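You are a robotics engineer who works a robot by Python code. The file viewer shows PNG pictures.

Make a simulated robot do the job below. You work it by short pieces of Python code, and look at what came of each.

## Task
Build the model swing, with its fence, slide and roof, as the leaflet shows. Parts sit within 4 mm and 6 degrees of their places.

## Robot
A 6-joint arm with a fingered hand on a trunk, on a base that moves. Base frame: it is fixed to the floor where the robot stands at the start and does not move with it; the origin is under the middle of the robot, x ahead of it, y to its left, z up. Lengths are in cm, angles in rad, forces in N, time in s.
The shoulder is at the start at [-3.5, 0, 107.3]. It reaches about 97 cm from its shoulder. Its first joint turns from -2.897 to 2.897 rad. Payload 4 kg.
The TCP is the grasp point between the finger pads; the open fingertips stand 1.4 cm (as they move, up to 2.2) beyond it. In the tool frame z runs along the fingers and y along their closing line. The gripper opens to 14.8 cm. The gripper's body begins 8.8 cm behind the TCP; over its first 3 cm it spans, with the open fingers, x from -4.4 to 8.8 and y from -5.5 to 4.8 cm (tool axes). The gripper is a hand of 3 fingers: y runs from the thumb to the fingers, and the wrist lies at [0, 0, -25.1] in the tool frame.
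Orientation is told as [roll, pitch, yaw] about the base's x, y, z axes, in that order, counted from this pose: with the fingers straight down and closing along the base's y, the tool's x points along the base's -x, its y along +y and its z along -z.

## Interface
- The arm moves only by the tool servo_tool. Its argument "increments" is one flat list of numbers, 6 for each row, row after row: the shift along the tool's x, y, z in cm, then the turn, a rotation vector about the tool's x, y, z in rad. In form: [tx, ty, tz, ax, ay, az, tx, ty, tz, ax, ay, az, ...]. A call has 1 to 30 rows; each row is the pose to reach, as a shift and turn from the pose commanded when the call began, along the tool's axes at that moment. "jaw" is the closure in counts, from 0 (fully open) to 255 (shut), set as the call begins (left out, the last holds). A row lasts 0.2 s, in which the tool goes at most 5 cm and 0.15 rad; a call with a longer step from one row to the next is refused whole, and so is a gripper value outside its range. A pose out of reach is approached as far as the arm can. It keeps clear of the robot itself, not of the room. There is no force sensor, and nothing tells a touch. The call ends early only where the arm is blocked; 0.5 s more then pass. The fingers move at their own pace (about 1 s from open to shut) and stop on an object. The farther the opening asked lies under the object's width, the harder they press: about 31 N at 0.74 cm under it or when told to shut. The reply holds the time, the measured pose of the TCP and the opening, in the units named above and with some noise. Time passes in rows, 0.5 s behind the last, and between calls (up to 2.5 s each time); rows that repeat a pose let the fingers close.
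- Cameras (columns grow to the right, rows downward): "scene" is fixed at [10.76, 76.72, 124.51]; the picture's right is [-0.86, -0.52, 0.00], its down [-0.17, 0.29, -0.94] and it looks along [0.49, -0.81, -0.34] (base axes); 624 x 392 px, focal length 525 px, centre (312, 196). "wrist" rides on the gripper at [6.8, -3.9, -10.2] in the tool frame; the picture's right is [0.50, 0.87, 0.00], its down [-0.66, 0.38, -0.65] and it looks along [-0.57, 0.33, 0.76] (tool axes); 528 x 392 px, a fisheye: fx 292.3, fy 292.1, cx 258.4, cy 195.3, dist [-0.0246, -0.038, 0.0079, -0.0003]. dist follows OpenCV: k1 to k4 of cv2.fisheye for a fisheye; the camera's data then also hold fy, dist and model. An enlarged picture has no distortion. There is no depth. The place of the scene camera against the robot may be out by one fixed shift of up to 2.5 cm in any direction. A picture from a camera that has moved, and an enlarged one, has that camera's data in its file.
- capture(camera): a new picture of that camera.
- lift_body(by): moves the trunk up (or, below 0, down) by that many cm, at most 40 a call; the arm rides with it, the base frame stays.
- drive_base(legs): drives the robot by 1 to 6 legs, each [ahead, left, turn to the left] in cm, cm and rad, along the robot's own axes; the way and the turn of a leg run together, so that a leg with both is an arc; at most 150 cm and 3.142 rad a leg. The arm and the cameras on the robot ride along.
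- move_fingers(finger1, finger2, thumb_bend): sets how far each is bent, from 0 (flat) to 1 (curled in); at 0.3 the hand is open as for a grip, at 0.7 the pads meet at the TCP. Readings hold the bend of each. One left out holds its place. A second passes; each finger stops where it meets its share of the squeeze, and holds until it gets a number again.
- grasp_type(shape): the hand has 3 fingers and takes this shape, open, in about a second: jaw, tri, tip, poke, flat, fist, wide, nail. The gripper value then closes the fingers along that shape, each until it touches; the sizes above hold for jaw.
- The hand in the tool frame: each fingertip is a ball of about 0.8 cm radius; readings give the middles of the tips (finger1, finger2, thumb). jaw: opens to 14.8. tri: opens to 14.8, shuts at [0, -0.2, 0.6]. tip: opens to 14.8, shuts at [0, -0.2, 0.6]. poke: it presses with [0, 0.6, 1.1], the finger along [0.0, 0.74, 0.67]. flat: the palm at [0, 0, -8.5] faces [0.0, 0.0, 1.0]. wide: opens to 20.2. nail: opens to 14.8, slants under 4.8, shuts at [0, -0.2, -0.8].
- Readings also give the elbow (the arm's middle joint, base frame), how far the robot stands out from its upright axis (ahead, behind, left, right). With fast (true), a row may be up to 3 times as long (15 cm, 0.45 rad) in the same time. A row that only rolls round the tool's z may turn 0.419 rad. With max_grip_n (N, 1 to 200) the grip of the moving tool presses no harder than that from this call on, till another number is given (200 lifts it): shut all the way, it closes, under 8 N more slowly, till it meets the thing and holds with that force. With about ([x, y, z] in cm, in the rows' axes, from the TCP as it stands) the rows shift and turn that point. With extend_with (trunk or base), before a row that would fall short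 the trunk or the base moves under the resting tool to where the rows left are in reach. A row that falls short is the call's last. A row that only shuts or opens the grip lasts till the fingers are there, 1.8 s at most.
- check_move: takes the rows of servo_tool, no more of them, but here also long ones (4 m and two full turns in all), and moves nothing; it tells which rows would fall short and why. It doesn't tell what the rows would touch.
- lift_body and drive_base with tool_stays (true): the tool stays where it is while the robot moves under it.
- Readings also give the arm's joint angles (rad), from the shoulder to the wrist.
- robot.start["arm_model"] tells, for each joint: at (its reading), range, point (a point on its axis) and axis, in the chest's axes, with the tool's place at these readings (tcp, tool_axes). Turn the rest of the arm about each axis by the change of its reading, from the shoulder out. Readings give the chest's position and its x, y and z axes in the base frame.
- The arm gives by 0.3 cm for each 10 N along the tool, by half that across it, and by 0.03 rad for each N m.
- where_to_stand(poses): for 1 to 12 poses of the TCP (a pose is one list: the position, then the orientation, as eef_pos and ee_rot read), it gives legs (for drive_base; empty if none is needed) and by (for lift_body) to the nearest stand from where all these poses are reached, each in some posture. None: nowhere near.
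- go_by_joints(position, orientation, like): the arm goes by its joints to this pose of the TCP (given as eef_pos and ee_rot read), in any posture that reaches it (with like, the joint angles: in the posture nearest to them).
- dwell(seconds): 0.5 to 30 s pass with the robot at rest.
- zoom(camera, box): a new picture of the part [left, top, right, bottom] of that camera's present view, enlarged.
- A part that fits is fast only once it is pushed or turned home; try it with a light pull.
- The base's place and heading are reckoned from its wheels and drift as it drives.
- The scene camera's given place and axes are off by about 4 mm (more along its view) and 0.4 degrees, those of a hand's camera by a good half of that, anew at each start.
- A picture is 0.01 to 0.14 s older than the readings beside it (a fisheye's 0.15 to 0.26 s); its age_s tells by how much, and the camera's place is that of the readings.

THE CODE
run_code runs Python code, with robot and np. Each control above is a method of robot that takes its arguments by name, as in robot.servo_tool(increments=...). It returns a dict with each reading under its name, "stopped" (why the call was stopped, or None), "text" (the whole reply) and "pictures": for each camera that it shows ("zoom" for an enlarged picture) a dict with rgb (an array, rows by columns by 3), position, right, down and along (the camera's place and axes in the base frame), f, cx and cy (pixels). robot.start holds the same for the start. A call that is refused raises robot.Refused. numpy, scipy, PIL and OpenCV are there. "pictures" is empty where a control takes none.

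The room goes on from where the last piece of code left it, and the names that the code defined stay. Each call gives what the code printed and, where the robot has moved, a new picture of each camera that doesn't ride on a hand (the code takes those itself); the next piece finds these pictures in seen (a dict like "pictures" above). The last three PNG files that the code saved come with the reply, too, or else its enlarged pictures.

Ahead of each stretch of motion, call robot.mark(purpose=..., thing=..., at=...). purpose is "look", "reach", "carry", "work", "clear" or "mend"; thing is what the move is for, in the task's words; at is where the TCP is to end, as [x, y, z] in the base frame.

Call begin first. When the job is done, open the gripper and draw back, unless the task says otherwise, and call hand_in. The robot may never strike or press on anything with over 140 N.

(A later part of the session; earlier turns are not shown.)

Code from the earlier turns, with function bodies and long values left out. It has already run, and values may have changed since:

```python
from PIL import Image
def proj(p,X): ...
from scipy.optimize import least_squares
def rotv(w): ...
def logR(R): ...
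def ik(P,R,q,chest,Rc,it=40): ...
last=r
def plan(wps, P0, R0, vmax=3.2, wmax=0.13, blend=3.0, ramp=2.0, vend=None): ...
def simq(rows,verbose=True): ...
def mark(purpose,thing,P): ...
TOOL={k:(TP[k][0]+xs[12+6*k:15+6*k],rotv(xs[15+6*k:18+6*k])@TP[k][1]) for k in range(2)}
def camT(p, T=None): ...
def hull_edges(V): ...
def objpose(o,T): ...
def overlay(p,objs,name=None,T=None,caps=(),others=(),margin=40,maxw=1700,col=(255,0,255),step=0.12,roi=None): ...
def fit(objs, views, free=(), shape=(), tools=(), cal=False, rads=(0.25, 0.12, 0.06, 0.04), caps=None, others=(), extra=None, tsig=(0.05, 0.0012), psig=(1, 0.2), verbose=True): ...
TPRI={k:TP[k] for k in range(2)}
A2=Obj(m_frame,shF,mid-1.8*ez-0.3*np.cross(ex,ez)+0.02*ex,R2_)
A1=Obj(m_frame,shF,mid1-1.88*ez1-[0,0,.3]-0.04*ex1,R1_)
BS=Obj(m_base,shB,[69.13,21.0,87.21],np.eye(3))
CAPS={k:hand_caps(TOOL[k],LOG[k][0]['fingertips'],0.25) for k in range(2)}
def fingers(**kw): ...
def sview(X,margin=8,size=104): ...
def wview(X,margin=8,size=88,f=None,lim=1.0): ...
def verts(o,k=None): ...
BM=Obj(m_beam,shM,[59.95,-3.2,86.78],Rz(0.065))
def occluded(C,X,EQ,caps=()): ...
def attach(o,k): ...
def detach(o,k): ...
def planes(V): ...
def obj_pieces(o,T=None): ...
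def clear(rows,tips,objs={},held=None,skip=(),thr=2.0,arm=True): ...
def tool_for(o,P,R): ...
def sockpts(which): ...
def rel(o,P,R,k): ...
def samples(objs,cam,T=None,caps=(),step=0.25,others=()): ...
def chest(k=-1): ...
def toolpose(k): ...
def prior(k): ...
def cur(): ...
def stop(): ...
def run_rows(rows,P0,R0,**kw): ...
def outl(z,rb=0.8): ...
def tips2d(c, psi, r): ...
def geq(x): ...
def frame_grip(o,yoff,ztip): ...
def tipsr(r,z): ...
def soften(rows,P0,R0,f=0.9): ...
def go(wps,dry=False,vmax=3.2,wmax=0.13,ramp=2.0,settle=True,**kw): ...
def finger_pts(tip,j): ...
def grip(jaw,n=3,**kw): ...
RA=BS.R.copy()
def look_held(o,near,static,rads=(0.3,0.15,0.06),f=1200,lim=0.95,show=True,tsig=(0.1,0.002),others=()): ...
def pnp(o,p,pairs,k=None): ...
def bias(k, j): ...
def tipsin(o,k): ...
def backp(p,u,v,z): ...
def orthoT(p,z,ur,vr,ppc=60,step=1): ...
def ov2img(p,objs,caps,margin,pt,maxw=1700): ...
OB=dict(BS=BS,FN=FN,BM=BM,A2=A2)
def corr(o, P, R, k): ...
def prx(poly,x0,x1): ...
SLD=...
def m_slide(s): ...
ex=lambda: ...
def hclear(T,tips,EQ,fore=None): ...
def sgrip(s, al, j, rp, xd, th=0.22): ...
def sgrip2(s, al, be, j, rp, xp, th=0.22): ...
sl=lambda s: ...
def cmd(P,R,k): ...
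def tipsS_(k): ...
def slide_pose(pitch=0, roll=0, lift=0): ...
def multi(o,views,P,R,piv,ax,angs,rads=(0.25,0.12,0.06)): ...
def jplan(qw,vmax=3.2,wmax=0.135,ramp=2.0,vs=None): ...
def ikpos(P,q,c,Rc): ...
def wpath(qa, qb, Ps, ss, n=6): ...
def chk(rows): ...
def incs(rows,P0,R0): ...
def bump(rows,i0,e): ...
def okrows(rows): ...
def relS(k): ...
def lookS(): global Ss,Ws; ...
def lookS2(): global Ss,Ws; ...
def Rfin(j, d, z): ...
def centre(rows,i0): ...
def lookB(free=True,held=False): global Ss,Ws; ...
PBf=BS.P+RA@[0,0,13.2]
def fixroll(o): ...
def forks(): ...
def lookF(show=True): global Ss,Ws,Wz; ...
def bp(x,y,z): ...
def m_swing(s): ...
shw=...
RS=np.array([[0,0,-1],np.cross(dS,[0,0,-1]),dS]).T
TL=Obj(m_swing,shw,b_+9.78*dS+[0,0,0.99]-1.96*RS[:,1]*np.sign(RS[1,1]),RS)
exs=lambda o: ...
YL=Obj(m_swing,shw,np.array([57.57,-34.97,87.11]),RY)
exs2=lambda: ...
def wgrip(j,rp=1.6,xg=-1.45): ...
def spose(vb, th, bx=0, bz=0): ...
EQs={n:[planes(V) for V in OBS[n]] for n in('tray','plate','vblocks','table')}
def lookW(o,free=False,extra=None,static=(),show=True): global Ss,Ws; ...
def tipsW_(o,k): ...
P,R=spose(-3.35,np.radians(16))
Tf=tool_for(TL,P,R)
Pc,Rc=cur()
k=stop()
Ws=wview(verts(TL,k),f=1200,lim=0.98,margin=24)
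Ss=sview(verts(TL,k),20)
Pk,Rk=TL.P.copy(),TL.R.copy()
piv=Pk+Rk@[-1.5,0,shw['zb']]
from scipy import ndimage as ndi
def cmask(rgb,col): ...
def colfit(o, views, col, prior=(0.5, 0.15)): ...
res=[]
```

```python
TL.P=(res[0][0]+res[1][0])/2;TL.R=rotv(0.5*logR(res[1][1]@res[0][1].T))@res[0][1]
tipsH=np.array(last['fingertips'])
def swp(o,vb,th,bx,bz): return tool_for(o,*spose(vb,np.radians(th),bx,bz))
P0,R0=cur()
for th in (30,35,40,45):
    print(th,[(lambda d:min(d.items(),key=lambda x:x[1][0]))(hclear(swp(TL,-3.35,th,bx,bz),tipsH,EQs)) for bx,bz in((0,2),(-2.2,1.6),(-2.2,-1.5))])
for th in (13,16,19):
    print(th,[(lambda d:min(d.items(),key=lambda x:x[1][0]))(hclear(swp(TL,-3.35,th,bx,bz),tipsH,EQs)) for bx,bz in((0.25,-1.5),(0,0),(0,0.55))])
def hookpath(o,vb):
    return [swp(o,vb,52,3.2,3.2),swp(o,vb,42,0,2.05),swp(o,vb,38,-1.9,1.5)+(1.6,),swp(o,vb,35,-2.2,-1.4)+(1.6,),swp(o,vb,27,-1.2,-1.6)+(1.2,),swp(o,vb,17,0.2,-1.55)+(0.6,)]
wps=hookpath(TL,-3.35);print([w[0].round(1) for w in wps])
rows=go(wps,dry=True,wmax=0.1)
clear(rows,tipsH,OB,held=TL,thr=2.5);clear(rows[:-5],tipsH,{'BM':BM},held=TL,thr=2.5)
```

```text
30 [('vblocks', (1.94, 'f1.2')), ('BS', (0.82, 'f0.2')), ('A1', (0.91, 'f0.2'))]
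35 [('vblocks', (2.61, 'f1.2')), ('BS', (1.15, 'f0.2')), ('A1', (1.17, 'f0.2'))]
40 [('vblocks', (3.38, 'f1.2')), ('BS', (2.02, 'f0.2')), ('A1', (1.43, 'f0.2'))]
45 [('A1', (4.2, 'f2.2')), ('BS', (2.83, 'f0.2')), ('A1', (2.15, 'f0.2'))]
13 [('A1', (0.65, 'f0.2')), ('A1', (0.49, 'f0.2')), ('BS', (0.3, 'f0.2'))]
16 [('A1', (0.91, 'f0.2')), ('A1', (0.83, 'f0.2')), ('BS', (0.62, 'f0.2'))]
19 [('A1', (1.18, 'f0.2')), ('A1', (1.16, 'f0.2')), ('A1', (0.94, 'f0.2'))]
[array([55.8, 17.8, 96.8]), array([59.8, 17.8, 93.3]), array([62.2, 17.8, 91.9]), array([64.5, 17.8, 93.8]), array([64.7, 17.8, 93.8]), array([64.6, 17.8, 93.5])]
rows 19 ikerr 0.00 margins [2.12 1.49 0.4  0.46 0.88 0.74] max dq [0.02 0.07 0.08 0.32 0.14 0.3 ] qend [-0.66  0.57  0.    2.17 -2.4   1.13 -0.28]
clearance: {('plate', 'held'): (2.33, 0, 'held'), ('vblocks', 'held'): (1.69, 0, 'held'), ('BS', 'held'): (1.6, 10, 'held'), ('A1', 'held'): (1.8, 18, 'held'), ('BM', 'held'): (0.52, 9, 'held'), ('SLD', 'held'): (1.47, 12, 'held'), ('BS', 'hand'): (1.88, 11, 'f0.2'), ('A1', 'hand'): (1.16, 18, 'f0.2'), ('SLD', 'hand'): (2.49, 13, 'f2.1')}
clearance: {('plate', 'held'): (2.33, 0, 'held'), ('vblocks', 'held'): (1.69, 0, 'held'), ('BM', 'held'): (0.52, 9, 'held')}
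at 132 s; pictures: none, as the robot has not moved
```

```python
def hookpath(o,vb):
    return [swp(o,vb,52,3.2,3.3),swp(o,vb,42,0,2.25),swp(o,vb,38,-2.1,1.7)+(1.4,),swp(o,vb,35,-2.3,-1.45)+(1.4,),swp(o,vb,26,-1.3,-1.65)+(1.0,),swp(o,vb,15,0.35,-1.55)+(0.5,)]
wps=hookpath(TL,-3.35)
rows=go(wps,dry=True,wmax=0.075)
clear(rows,tipsH,OB,held=TL,thr=1.5);clear(rows[:-6],tipsH,{'BM':BM},held=TL,thr=1.5)
assert okrows(rows) and len(rows)<=30
go(wps,wmax=0.075)
def lookH(o,col,vb):
    global Ws,Ss
    k=stop();X=np.r_[verts(o,k),verts(BM)]
    Ws=wview(X,f=1200,lim=0.98,margin=14);Ss=sview(np.r_[X,verts(A1),verts(A2)],10)
    st=[BM,A1,A2,BS];oth=[x for x in OB.values() if x is not o and not any(x is y for y in st)]
    fit(st,[Ws],tools=[k],rads=(0.3,0.15,0.06),caps=CAPS,tsig=(0.1,0.004),others=oth+[o])
    for vw in (Ss,Ws):
        colfit(o,[vw],col);fit([o],[vw],free=[o],rads=(0.12,0.08,0.05),caps=CAPS,others=st+oth,verbose=False);relW(o,k,vb)
        overlay(vw,[o]+st,'a.png' if vw is Ws else 'b.png',caps=CAPS[k],margin=80,roi=X,others=oth)
    tipsW_(o,k);return k
def relW(o,k,vb):
    P,R=objpose(o,TOOL[k]);out=[]
    for y in(-1.85,1.85):
        H=P+R@[0,y,0];B=BM.P+BM.R[:,1]*((H-BM.P)@BM.R[:,1]);out.append((R.T@(B-H))[[0,2]].round(2))
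    print('beam in hooks',out,'v err',((P-PBf)[1]-vb).round(2),'seat v err',((P+R@[0,0,-9.7]-PBf)[1]-vb).round(2),'rot',np.degrees(logR(RA.T@R)).round(1))
k=lookH(TL,'teal',-3.35)
```

```text
rows 24 ikerr 0.00 margins [2.12 1.46 0.4  0.45 0.83 0.74] max dq [0.01 0.06 0.06 0.24 0.11 0.23] qend [-0.66  0.6   0.    2.17 -2.42  1.18 -0.25]
clearance: {('BM', 'held'): (0.57, 19, 'held'), ('SLD', 'held'): (1.47, 16, 'held'), ('A1', 'hand'): (1.03, 23, 'f0.2')}
clearance: {('BM', 'held'): (0.74, 12, 'held')}
rows 24 ikerr 0.00 margins [2.12 1.46 0.4  0.45 0.83 0.74] max dq [0.01 0.06 0.06 0.24 0.11 0.23] qend [-0.66  0.6   0.    2.17 -2.42  1.18 -0.25]
t 137.4 at [64.69 17.87 93.37] err [ 0.01  0.04 -0.06] [ 0.007 -0.005  0.003] w 0.81 bend [0.64, 0.64, 0.69] chest z 107.79
fit: [(683, 0.008)]
 tool 64 [64.69 17.9  93.41] [0.   0.03 0.04] [-0.0012 -0.0006 -0.0011]
colfit [ 0.211  0.162  0.312 -0.047  0.003  0.015] rms 0.024
beam in hooks [array([ 0.1 , -1.42]), array([ 0.13, -1.45])] v err 0.06 seat v err 0.15 rot [ 0.6 16.9  0.1]
colfit [ 0.037 -0.039  0.037 -0.033 -0.014 -0.014] rms 0.029
beam in hooks [array([ 0.03, -1.45]), array([ 0.07, -1.46])] v err 0.01 seat v err 0.05 rot [ 0.3 17.1  0.2]
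tip x -1.44 y -1.53 z(from underside) -0.72 r 1.89
tip x -1.42 y 1.66 z(from underside) -0.73 r 1.90
tip x -1.70 y 0.10 z(from underside) 1.02 r 0.72
at 138 s; pictures: scene, b.png, a.png
```

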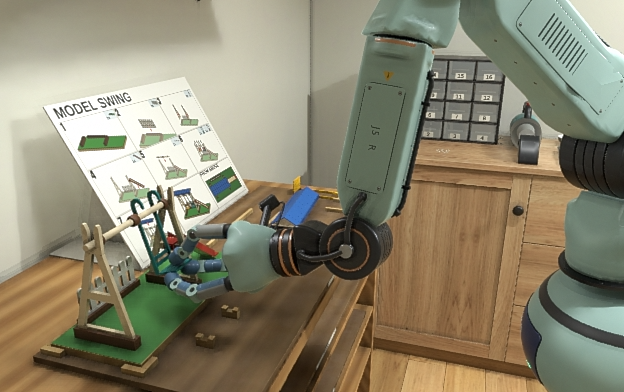

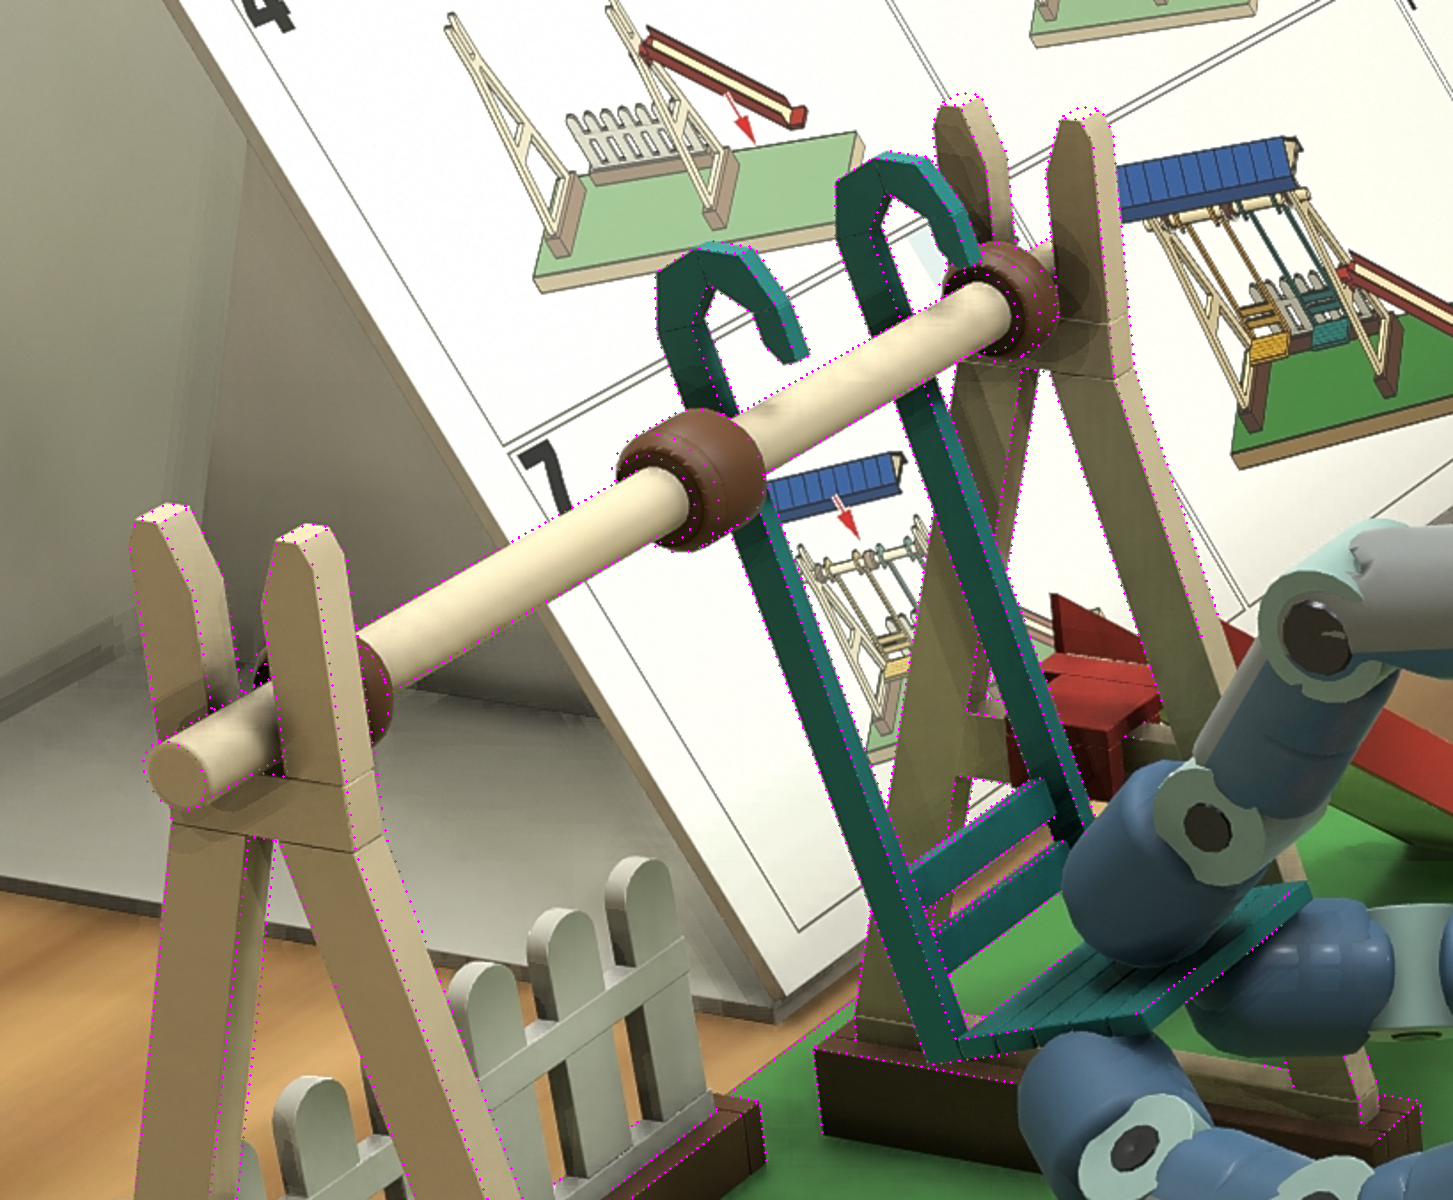

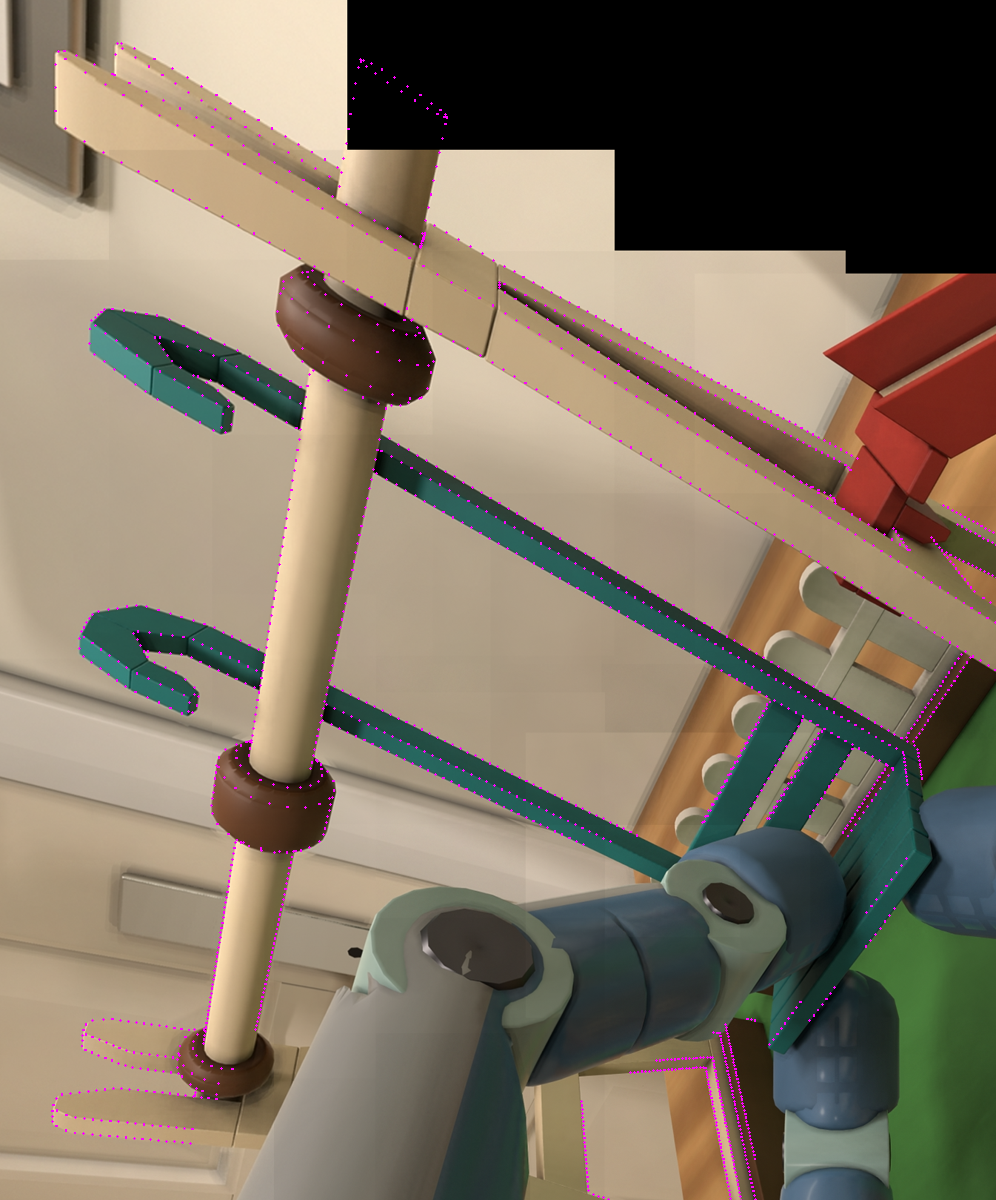

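```python
Pc,Rc=cur();Rs=objpose(TL,TOOL[k])[1]
go([(Pc-1.38*Rs[:,2]+0.08*Rs[:,0]+[0,-0.02,0],Rc,0.35)])
k=lookH(TL,'teal',-3.35)
```

```text
rows 7 ikerr 0.00 margins [2.2  1.43 0.4  0.43 0.8  2.76] max dq [0.   0.01 0.   0.   0.01 0.01] qend [-0.66  0.63  0.    2.17 -2.43  1.21 -0.22]
t 139.0 at [64.22 17.77 92.06] err [-0.14 -0.12 -0.01] [0.001 0.    0.001] w 0.81 bend [0.64, 0.64, 0.69] chest z 107.79
fit: [(730, 0.008)]
 tool 65 [64.29 17.84 92.1 ] [0.07 0.08 0.05] [-0.0003 -0.0008 -0.0007]
colfit [0.003 0.043 0.001 0.003 0.005 0.004] rms 0.025
beam in hooks [array([ 0.09, -0.04]), array([ 0.12, -0.07])] v err -0.01 seat v err 0.08 rot [ 0.6 17.1  0.1]
colfit [ 0.033 -0.083  0.036 -0.045 -0.015 -0.025] rms 0.033
beam in hooks [array([ 0.04, -0.08]), array([ 0.08, -0.1 ])] v err -0.06 seat v err -0.01 rot [ 0.3 17.1  0.2]
tip x -1.45 y -1.53 z(from underside) -0.72 r 1.89
tip x -1.42 y 1.66 z(from underside) -0.73 r 1.90
tip x -1.70 y 0.10 z(from underside) 1.02 r 0.72
at 139 s; pictures: scene, b.png, a.png
```

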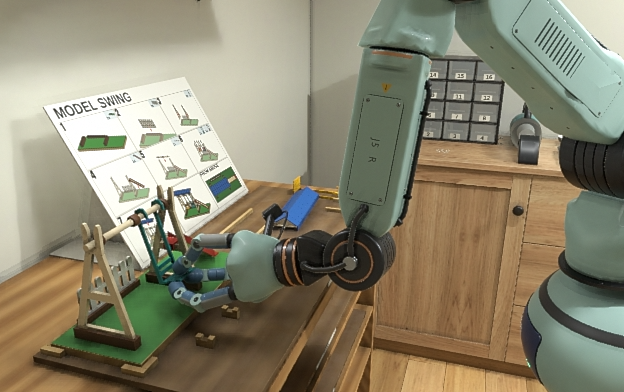

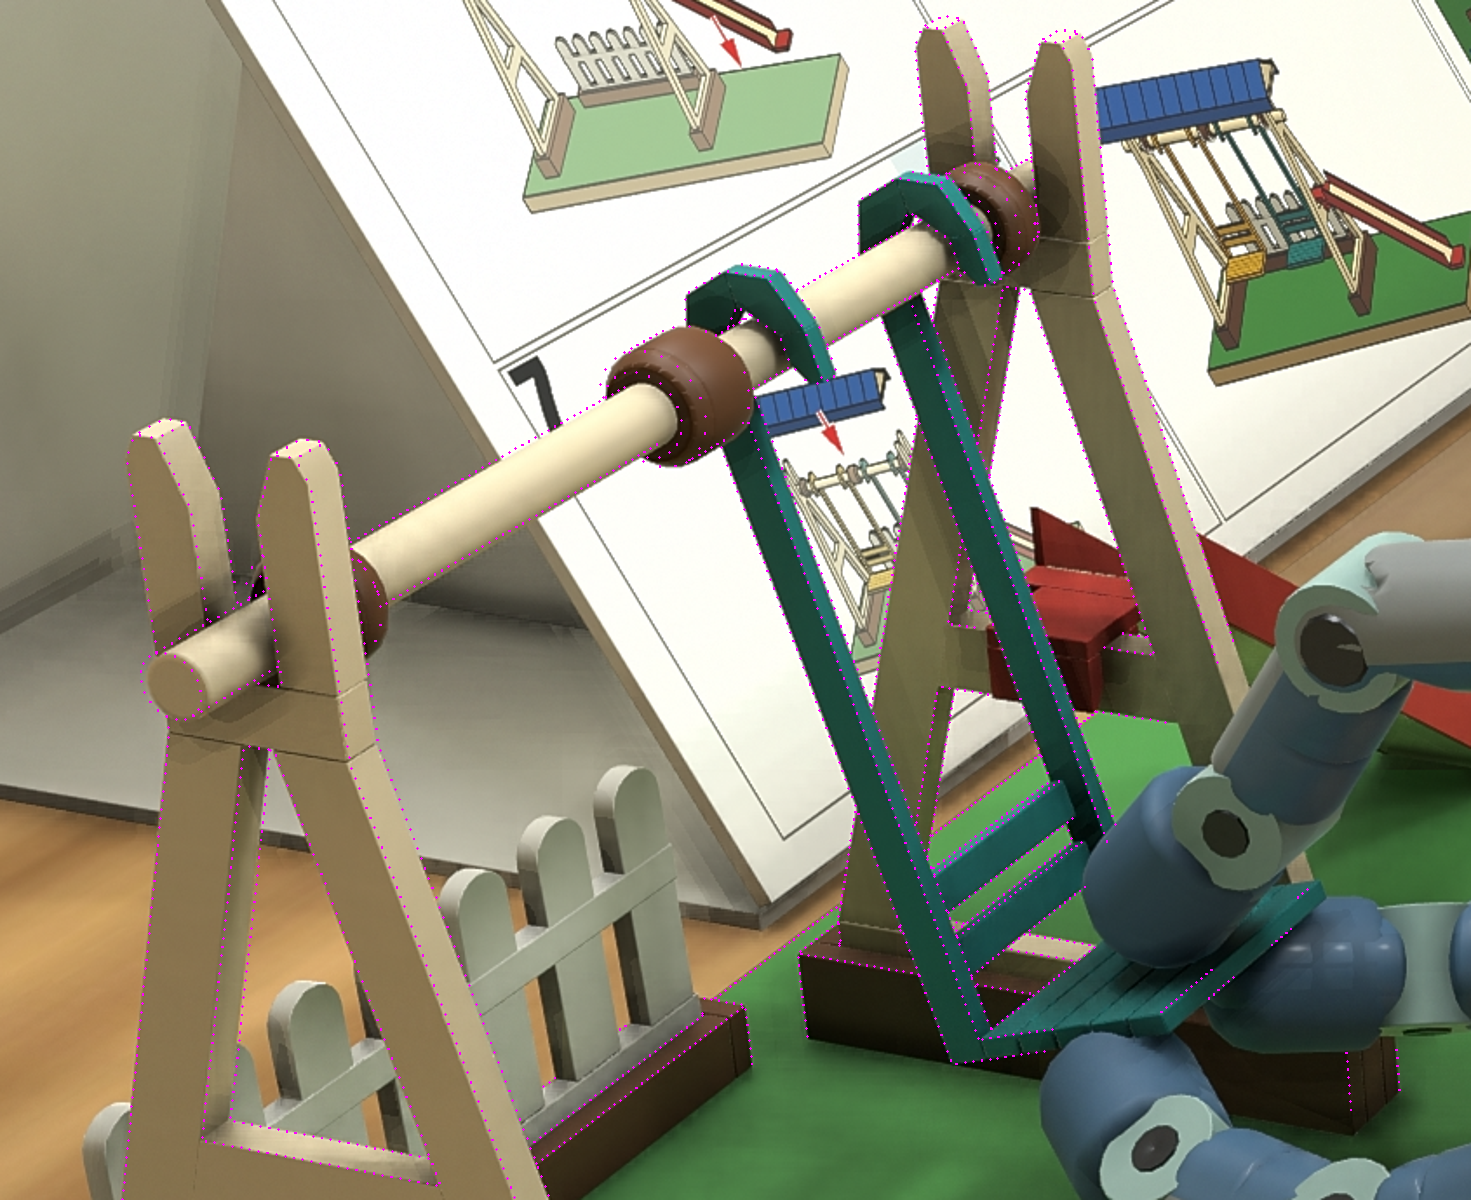

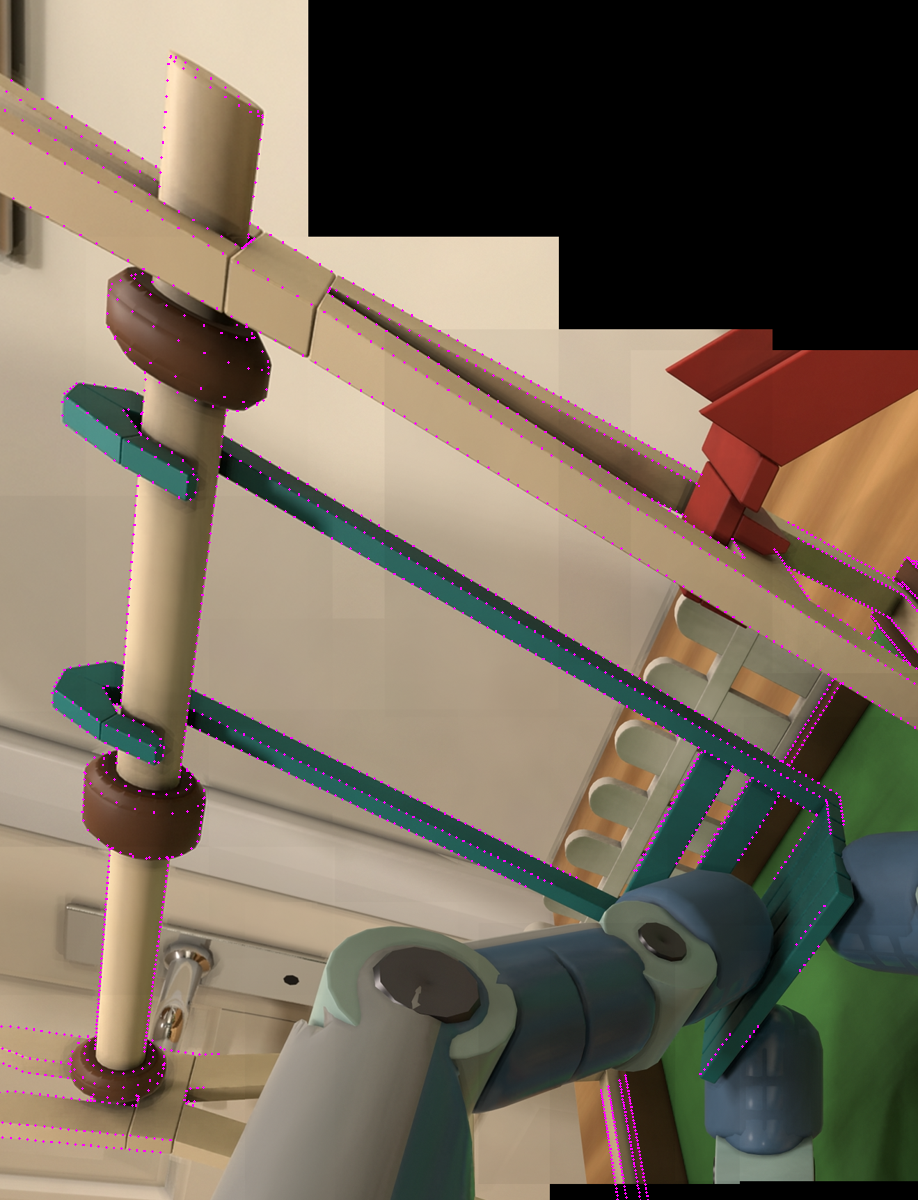

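```python
Rs=objpose(TL,TOOL[k])[1]
Pg,Rg,tipsW=wgrip(2,1.85,-1.45)
Tp=(YL.P+YL.R@Pg,YL.R@Rg);pre=Tp[0]+[0,0,2.8]-0.5*YL.R[:,2]
c0,Rc0=chest();q0=np.array(last['joint angles']);P0,R0=cur()
qa,_=ik(P0,R0,q0,c0,Rc0)
Pr1=P0-0.62*Rs[:,2];Pr2=Pr1-3.2*Rs[:,0]
qr1,_=ik(Pr1,R0,qa,c0,Rc0);qr2,_=ik(Pr2,R0,qa,c0,Rc0)
qd,e2=ik(pre,Tp[1],[0.46,0.77,0,1.14,0.09,1.09,-0.49],c0,Rc0);qc,_=ik(pre+[0,0,2],Tp[1],qd,c0,Rc0)
mid=wpath(qr2,qc,[Pr2,(55.5,10,96),(57,-15,99),(64,-31,97),pre+[0,0,2]],[0,0.2,0.6,0.92,1])
rows,Qd=jplan([qa,qr1,qr1+1e-6,qr2]+mid+[qd],vs=[0.25,1,1.2]+[4.5]*len(mid)+[1.0],wmax=0.19,ramp=1.5);rows=soften(rows,P0,R0)
qs,em,mg=simq(rows)
tipsO=tipsH.copy();tipsO[2]=[0,-2.2,0.6]
clear(rows,tipsO,OB,thr=3);print(np.array([r[0] for r in rows[:8]]).round(2))
```

```text
rows 29 ikerr 0.00 margins [2.07 1.31 0.24 0.43 0.75 2.52] max dq [0.1  0.08 0.11 0.2  0.02 0.02] qend [ 0.47  0.75  0.    1.09  0.08  1.15 -0.48]
clearance: {('plate', 'hand'): (1.94, 2, 'f0.0'), ('vblocks', 'hand'): (1.46, 2, 'f1.0'), ('BS', 'hand'): (0.97, 2, 'f0.2'), ('A1', 'hand'): (0.91, 1, 'f0.2'), ('SLD', 'hand'): (2.56, 0, 'f0.2'), ('roof', 'hand'): (1.71, 28, 'f2.2'), ('YL', 'hand'): (1.06, 28, 'f2.2')}
[[64.27 17.85 92.04]
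 [64.2  17.85 91.83]
 [64.1  17.85 91.62]
 [63.49 17.87 91.7 ]
 [62.38 17.87 92.03]
 [61.2  17.55 92.47]
 [59.33 15.3  93.63]
 [57.14 12.18 95.05]]
at 139 s; pictures: none, as the robot has not moved
```

```python
detach(TL,k);OB['TL']=TL
mark('clear','teal swing',Pr2)
fingers(thumb_bend=0.625)
k=stop();TOOL[k]=TPRI[k]=TOOL[k-1];P0,R0=cur()
rows=[(P0-d*Rs[:,2],R0) for d in(0.2,0.45,0.62,0.64,0.64)]
rows+=plan([(Pr2,R0,1.1)],Pr1,R0);rows=soften(rows,P0,R0)
r=run_rows(rows,P0,R0)
TL.P,TL.R=spose(-3.38,0.0)
k=lookH(TL,'teal',-3.35)
```

```text
None [0.64, 0.64, 0.62] [[1.59, 1.03, 0.57], [-1.6, 1.03, 0.58], [0.01, -2.27, 0.55]] 2.02 fingers
t 142.4 at [61.16 17.82 92.35] err [ 0.12 -0.01 -0.1 ] [0.    0.001 0.002] w 2.1 bend [0.64, 0.64, 0.62] chest z 107.79
fit: [(636, 0.01)]
 tool 67 [61.19 17.83 92.43] [0.03 0.02 0.08] [-0.0014  0.0003 -0.0008]
colfit [ 0.303 -0.358 -0.133  0.007 -0.016 -0.008] rms 0.02
beam in hooks [array([ 0.05, -0.03]), array([ 0.07, -0.03])] v err 0.01 seat v err 0.02 rot [ 0.  -1.2 -0.2]
colfit [ 0.315  0.114  0.013 -0.017  0.068  0.028] rms 0.057
beam in hooks [array([-0.76, -0.12]), array([-0.62, -0.05])] v err 0.19 seat v err 0.02 rot [-1.   2.7  1.8]
tip x -7.89 y -1.32 z(from underside) 0.14 r 1.89
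tip x -7.79 y 1.87 z(from underside) 0.20 r 1.90
tip x -7.07 y 0.23 z(from underside) 3.38 r 2.27
at 143 s; pictures: scene, b.png, a.png
```

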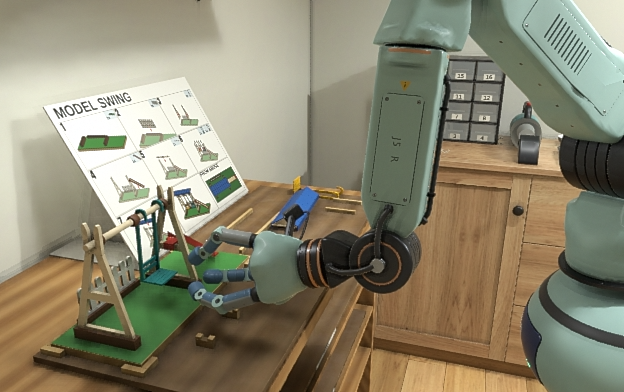

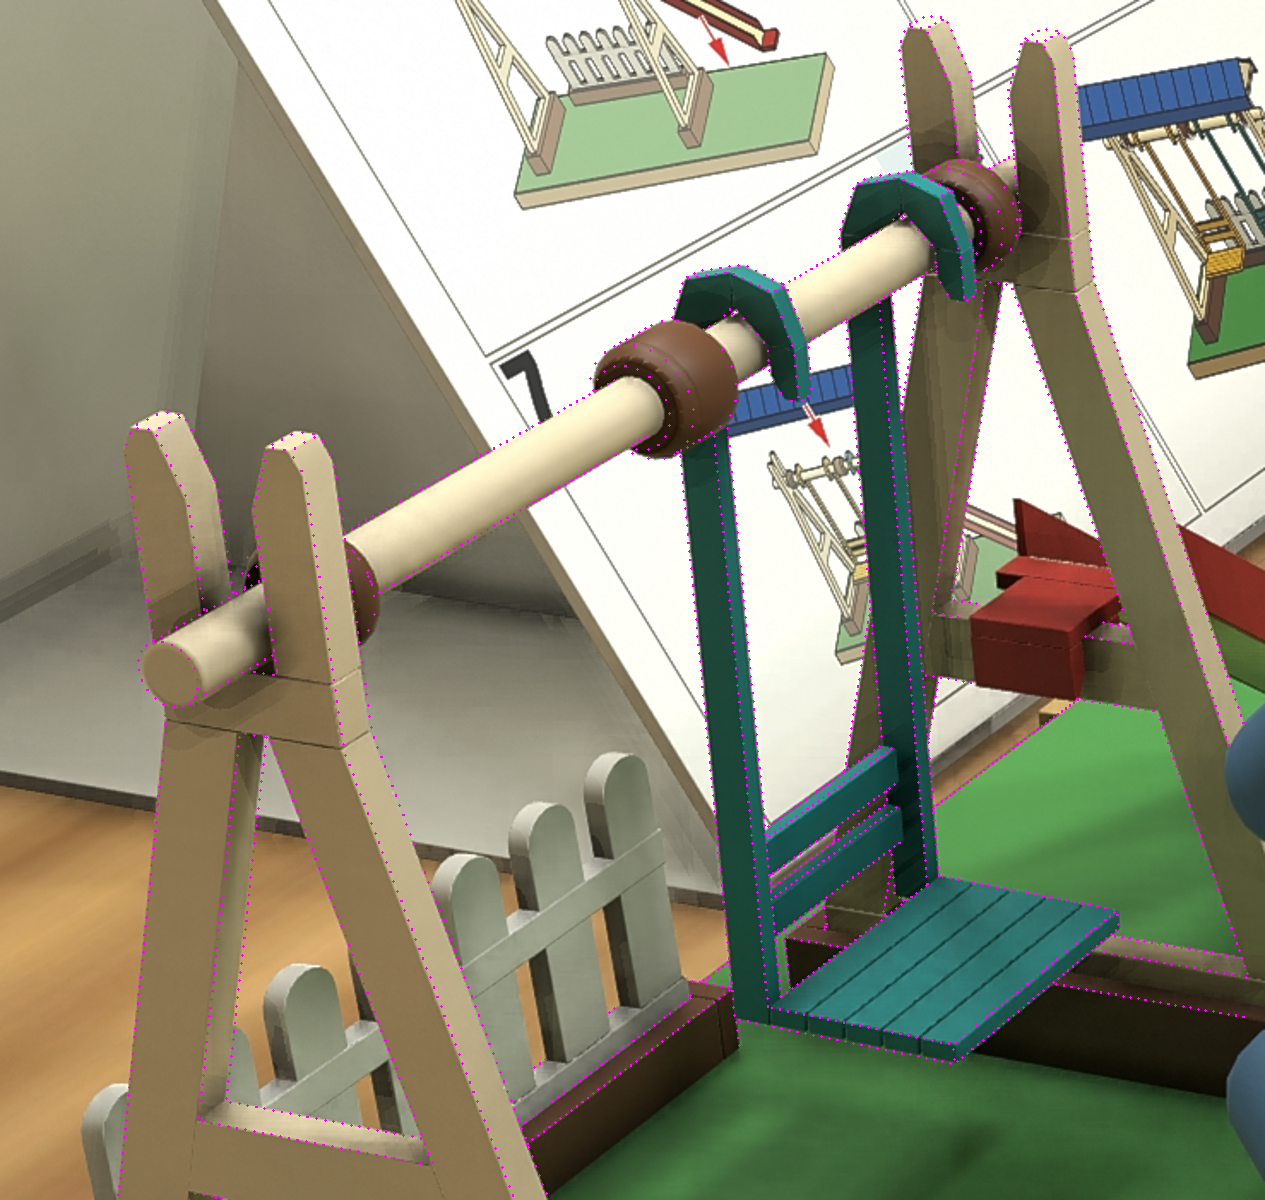

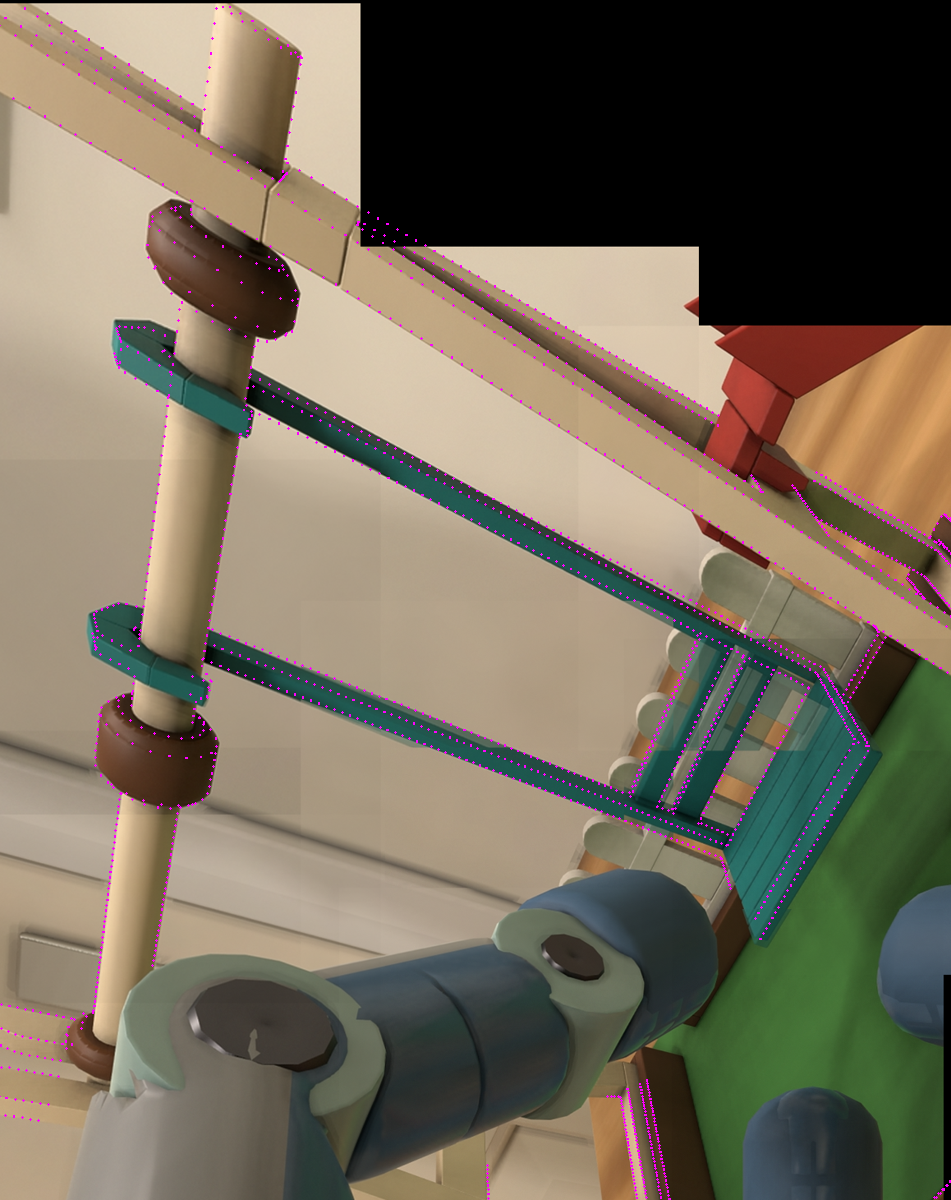

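```python
TL.P,TL.R=spose(-3.36,0.0)
c0,Rc0=chest();q0=np.array(last['joint angles']);P0,R0=cur();qa,_=ik(P0,R0,q0,c0,Rc0)
mid=wpath(qa,qc,[P0,(55.5,10,96),(57,-15,99),(64,-31,97),pre+[0,0,2]],[0,0.2,0.6,0.92,1])
rows,Qd=jplan([qa]+mid+[qd],vs=[4.2]*len(mid)+[0.9],wmax=0.146);rows=soften(rows,P0,R0)
qs,em,mg=simq(rows);clear(rows,last['fingertips'],OB,thr=3)
assert okrows(rows) and len(rows)<=30
mark('reach','yellow swing',Tp[0])
r=run_rows(rows,P0,R0)
k=lookW(YL)
Ss=sview(np.r_[verts(TL),verts(A1),verts(A2)],10)
fit([TL,BM,A1,A2,BS,SLD],[Ss],free=[TL],rads=(0.3,0.15,0.06),psig=(0.1,0.1));relW(TL,k,-3.35)
overlay(Ss,[TL,BM,A1,A2],'c.png',margin=50)
```

```text
rows 29 ikerr 0.00 margins [2.07 1.31 0.24 0.47 0.75 2.52] max dq [0.07 0.07 0.1  0.18 0.02 0.02] qend [ 0.47  0.75  0.    1.09  0.08  1.15 -0.48]
clearance: {('vblocks', 'hand'): (2.63, 0, 'f1.0'), ('BS', 'hand'): (2.92, 0, 'f0.2'), ('YL', 'hand'): (1.04, 28, 'f2.2'), ('roof', 'hand'): (1.72, 27, 'f2.2')}
t 149.2 at [ 67.39 -35.18  91.83] err [-0.28 -0.13 -0.11] [ 0.     0.006 -0.003] w 2.09 bend [0.64, 0.64, 0.62] chest z 107.79
fit: [(390, 0.004), (325, 0.023)]
 tool 68 [ 67.53 -35.05  91.99] [0.13 0.14 0.17] [ 0.002   0.0008 -0.0021]
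tip x -4.31 y -1.58 z(from underside) -1.28 r 1.89
tip x -4.29 y 1.61 z(from underside) -1.26 r 1.90
tip x -4.28 y 0.04 z(from underside) 2.03 r 2.27
fit: [(2017, 0.012)]
 obj [ 69.03  17.77 100.5 ] axes [[1.0, -0.002, -0.012], [0.002, 1.0, 0.001], [0.012, -0.001, 1.0]] sd [0.033 0.045 0.023 0.002 0.001 0.001]
beam in hooks [array([ 0.01, -0.  ]), array([ 0.02, -0.01])] v err -0.03 seat v err -0.02 rot [ 0.1  0.9 -0.2]
at 149 s; pictures: scene, b.png, a.png, c.png
```

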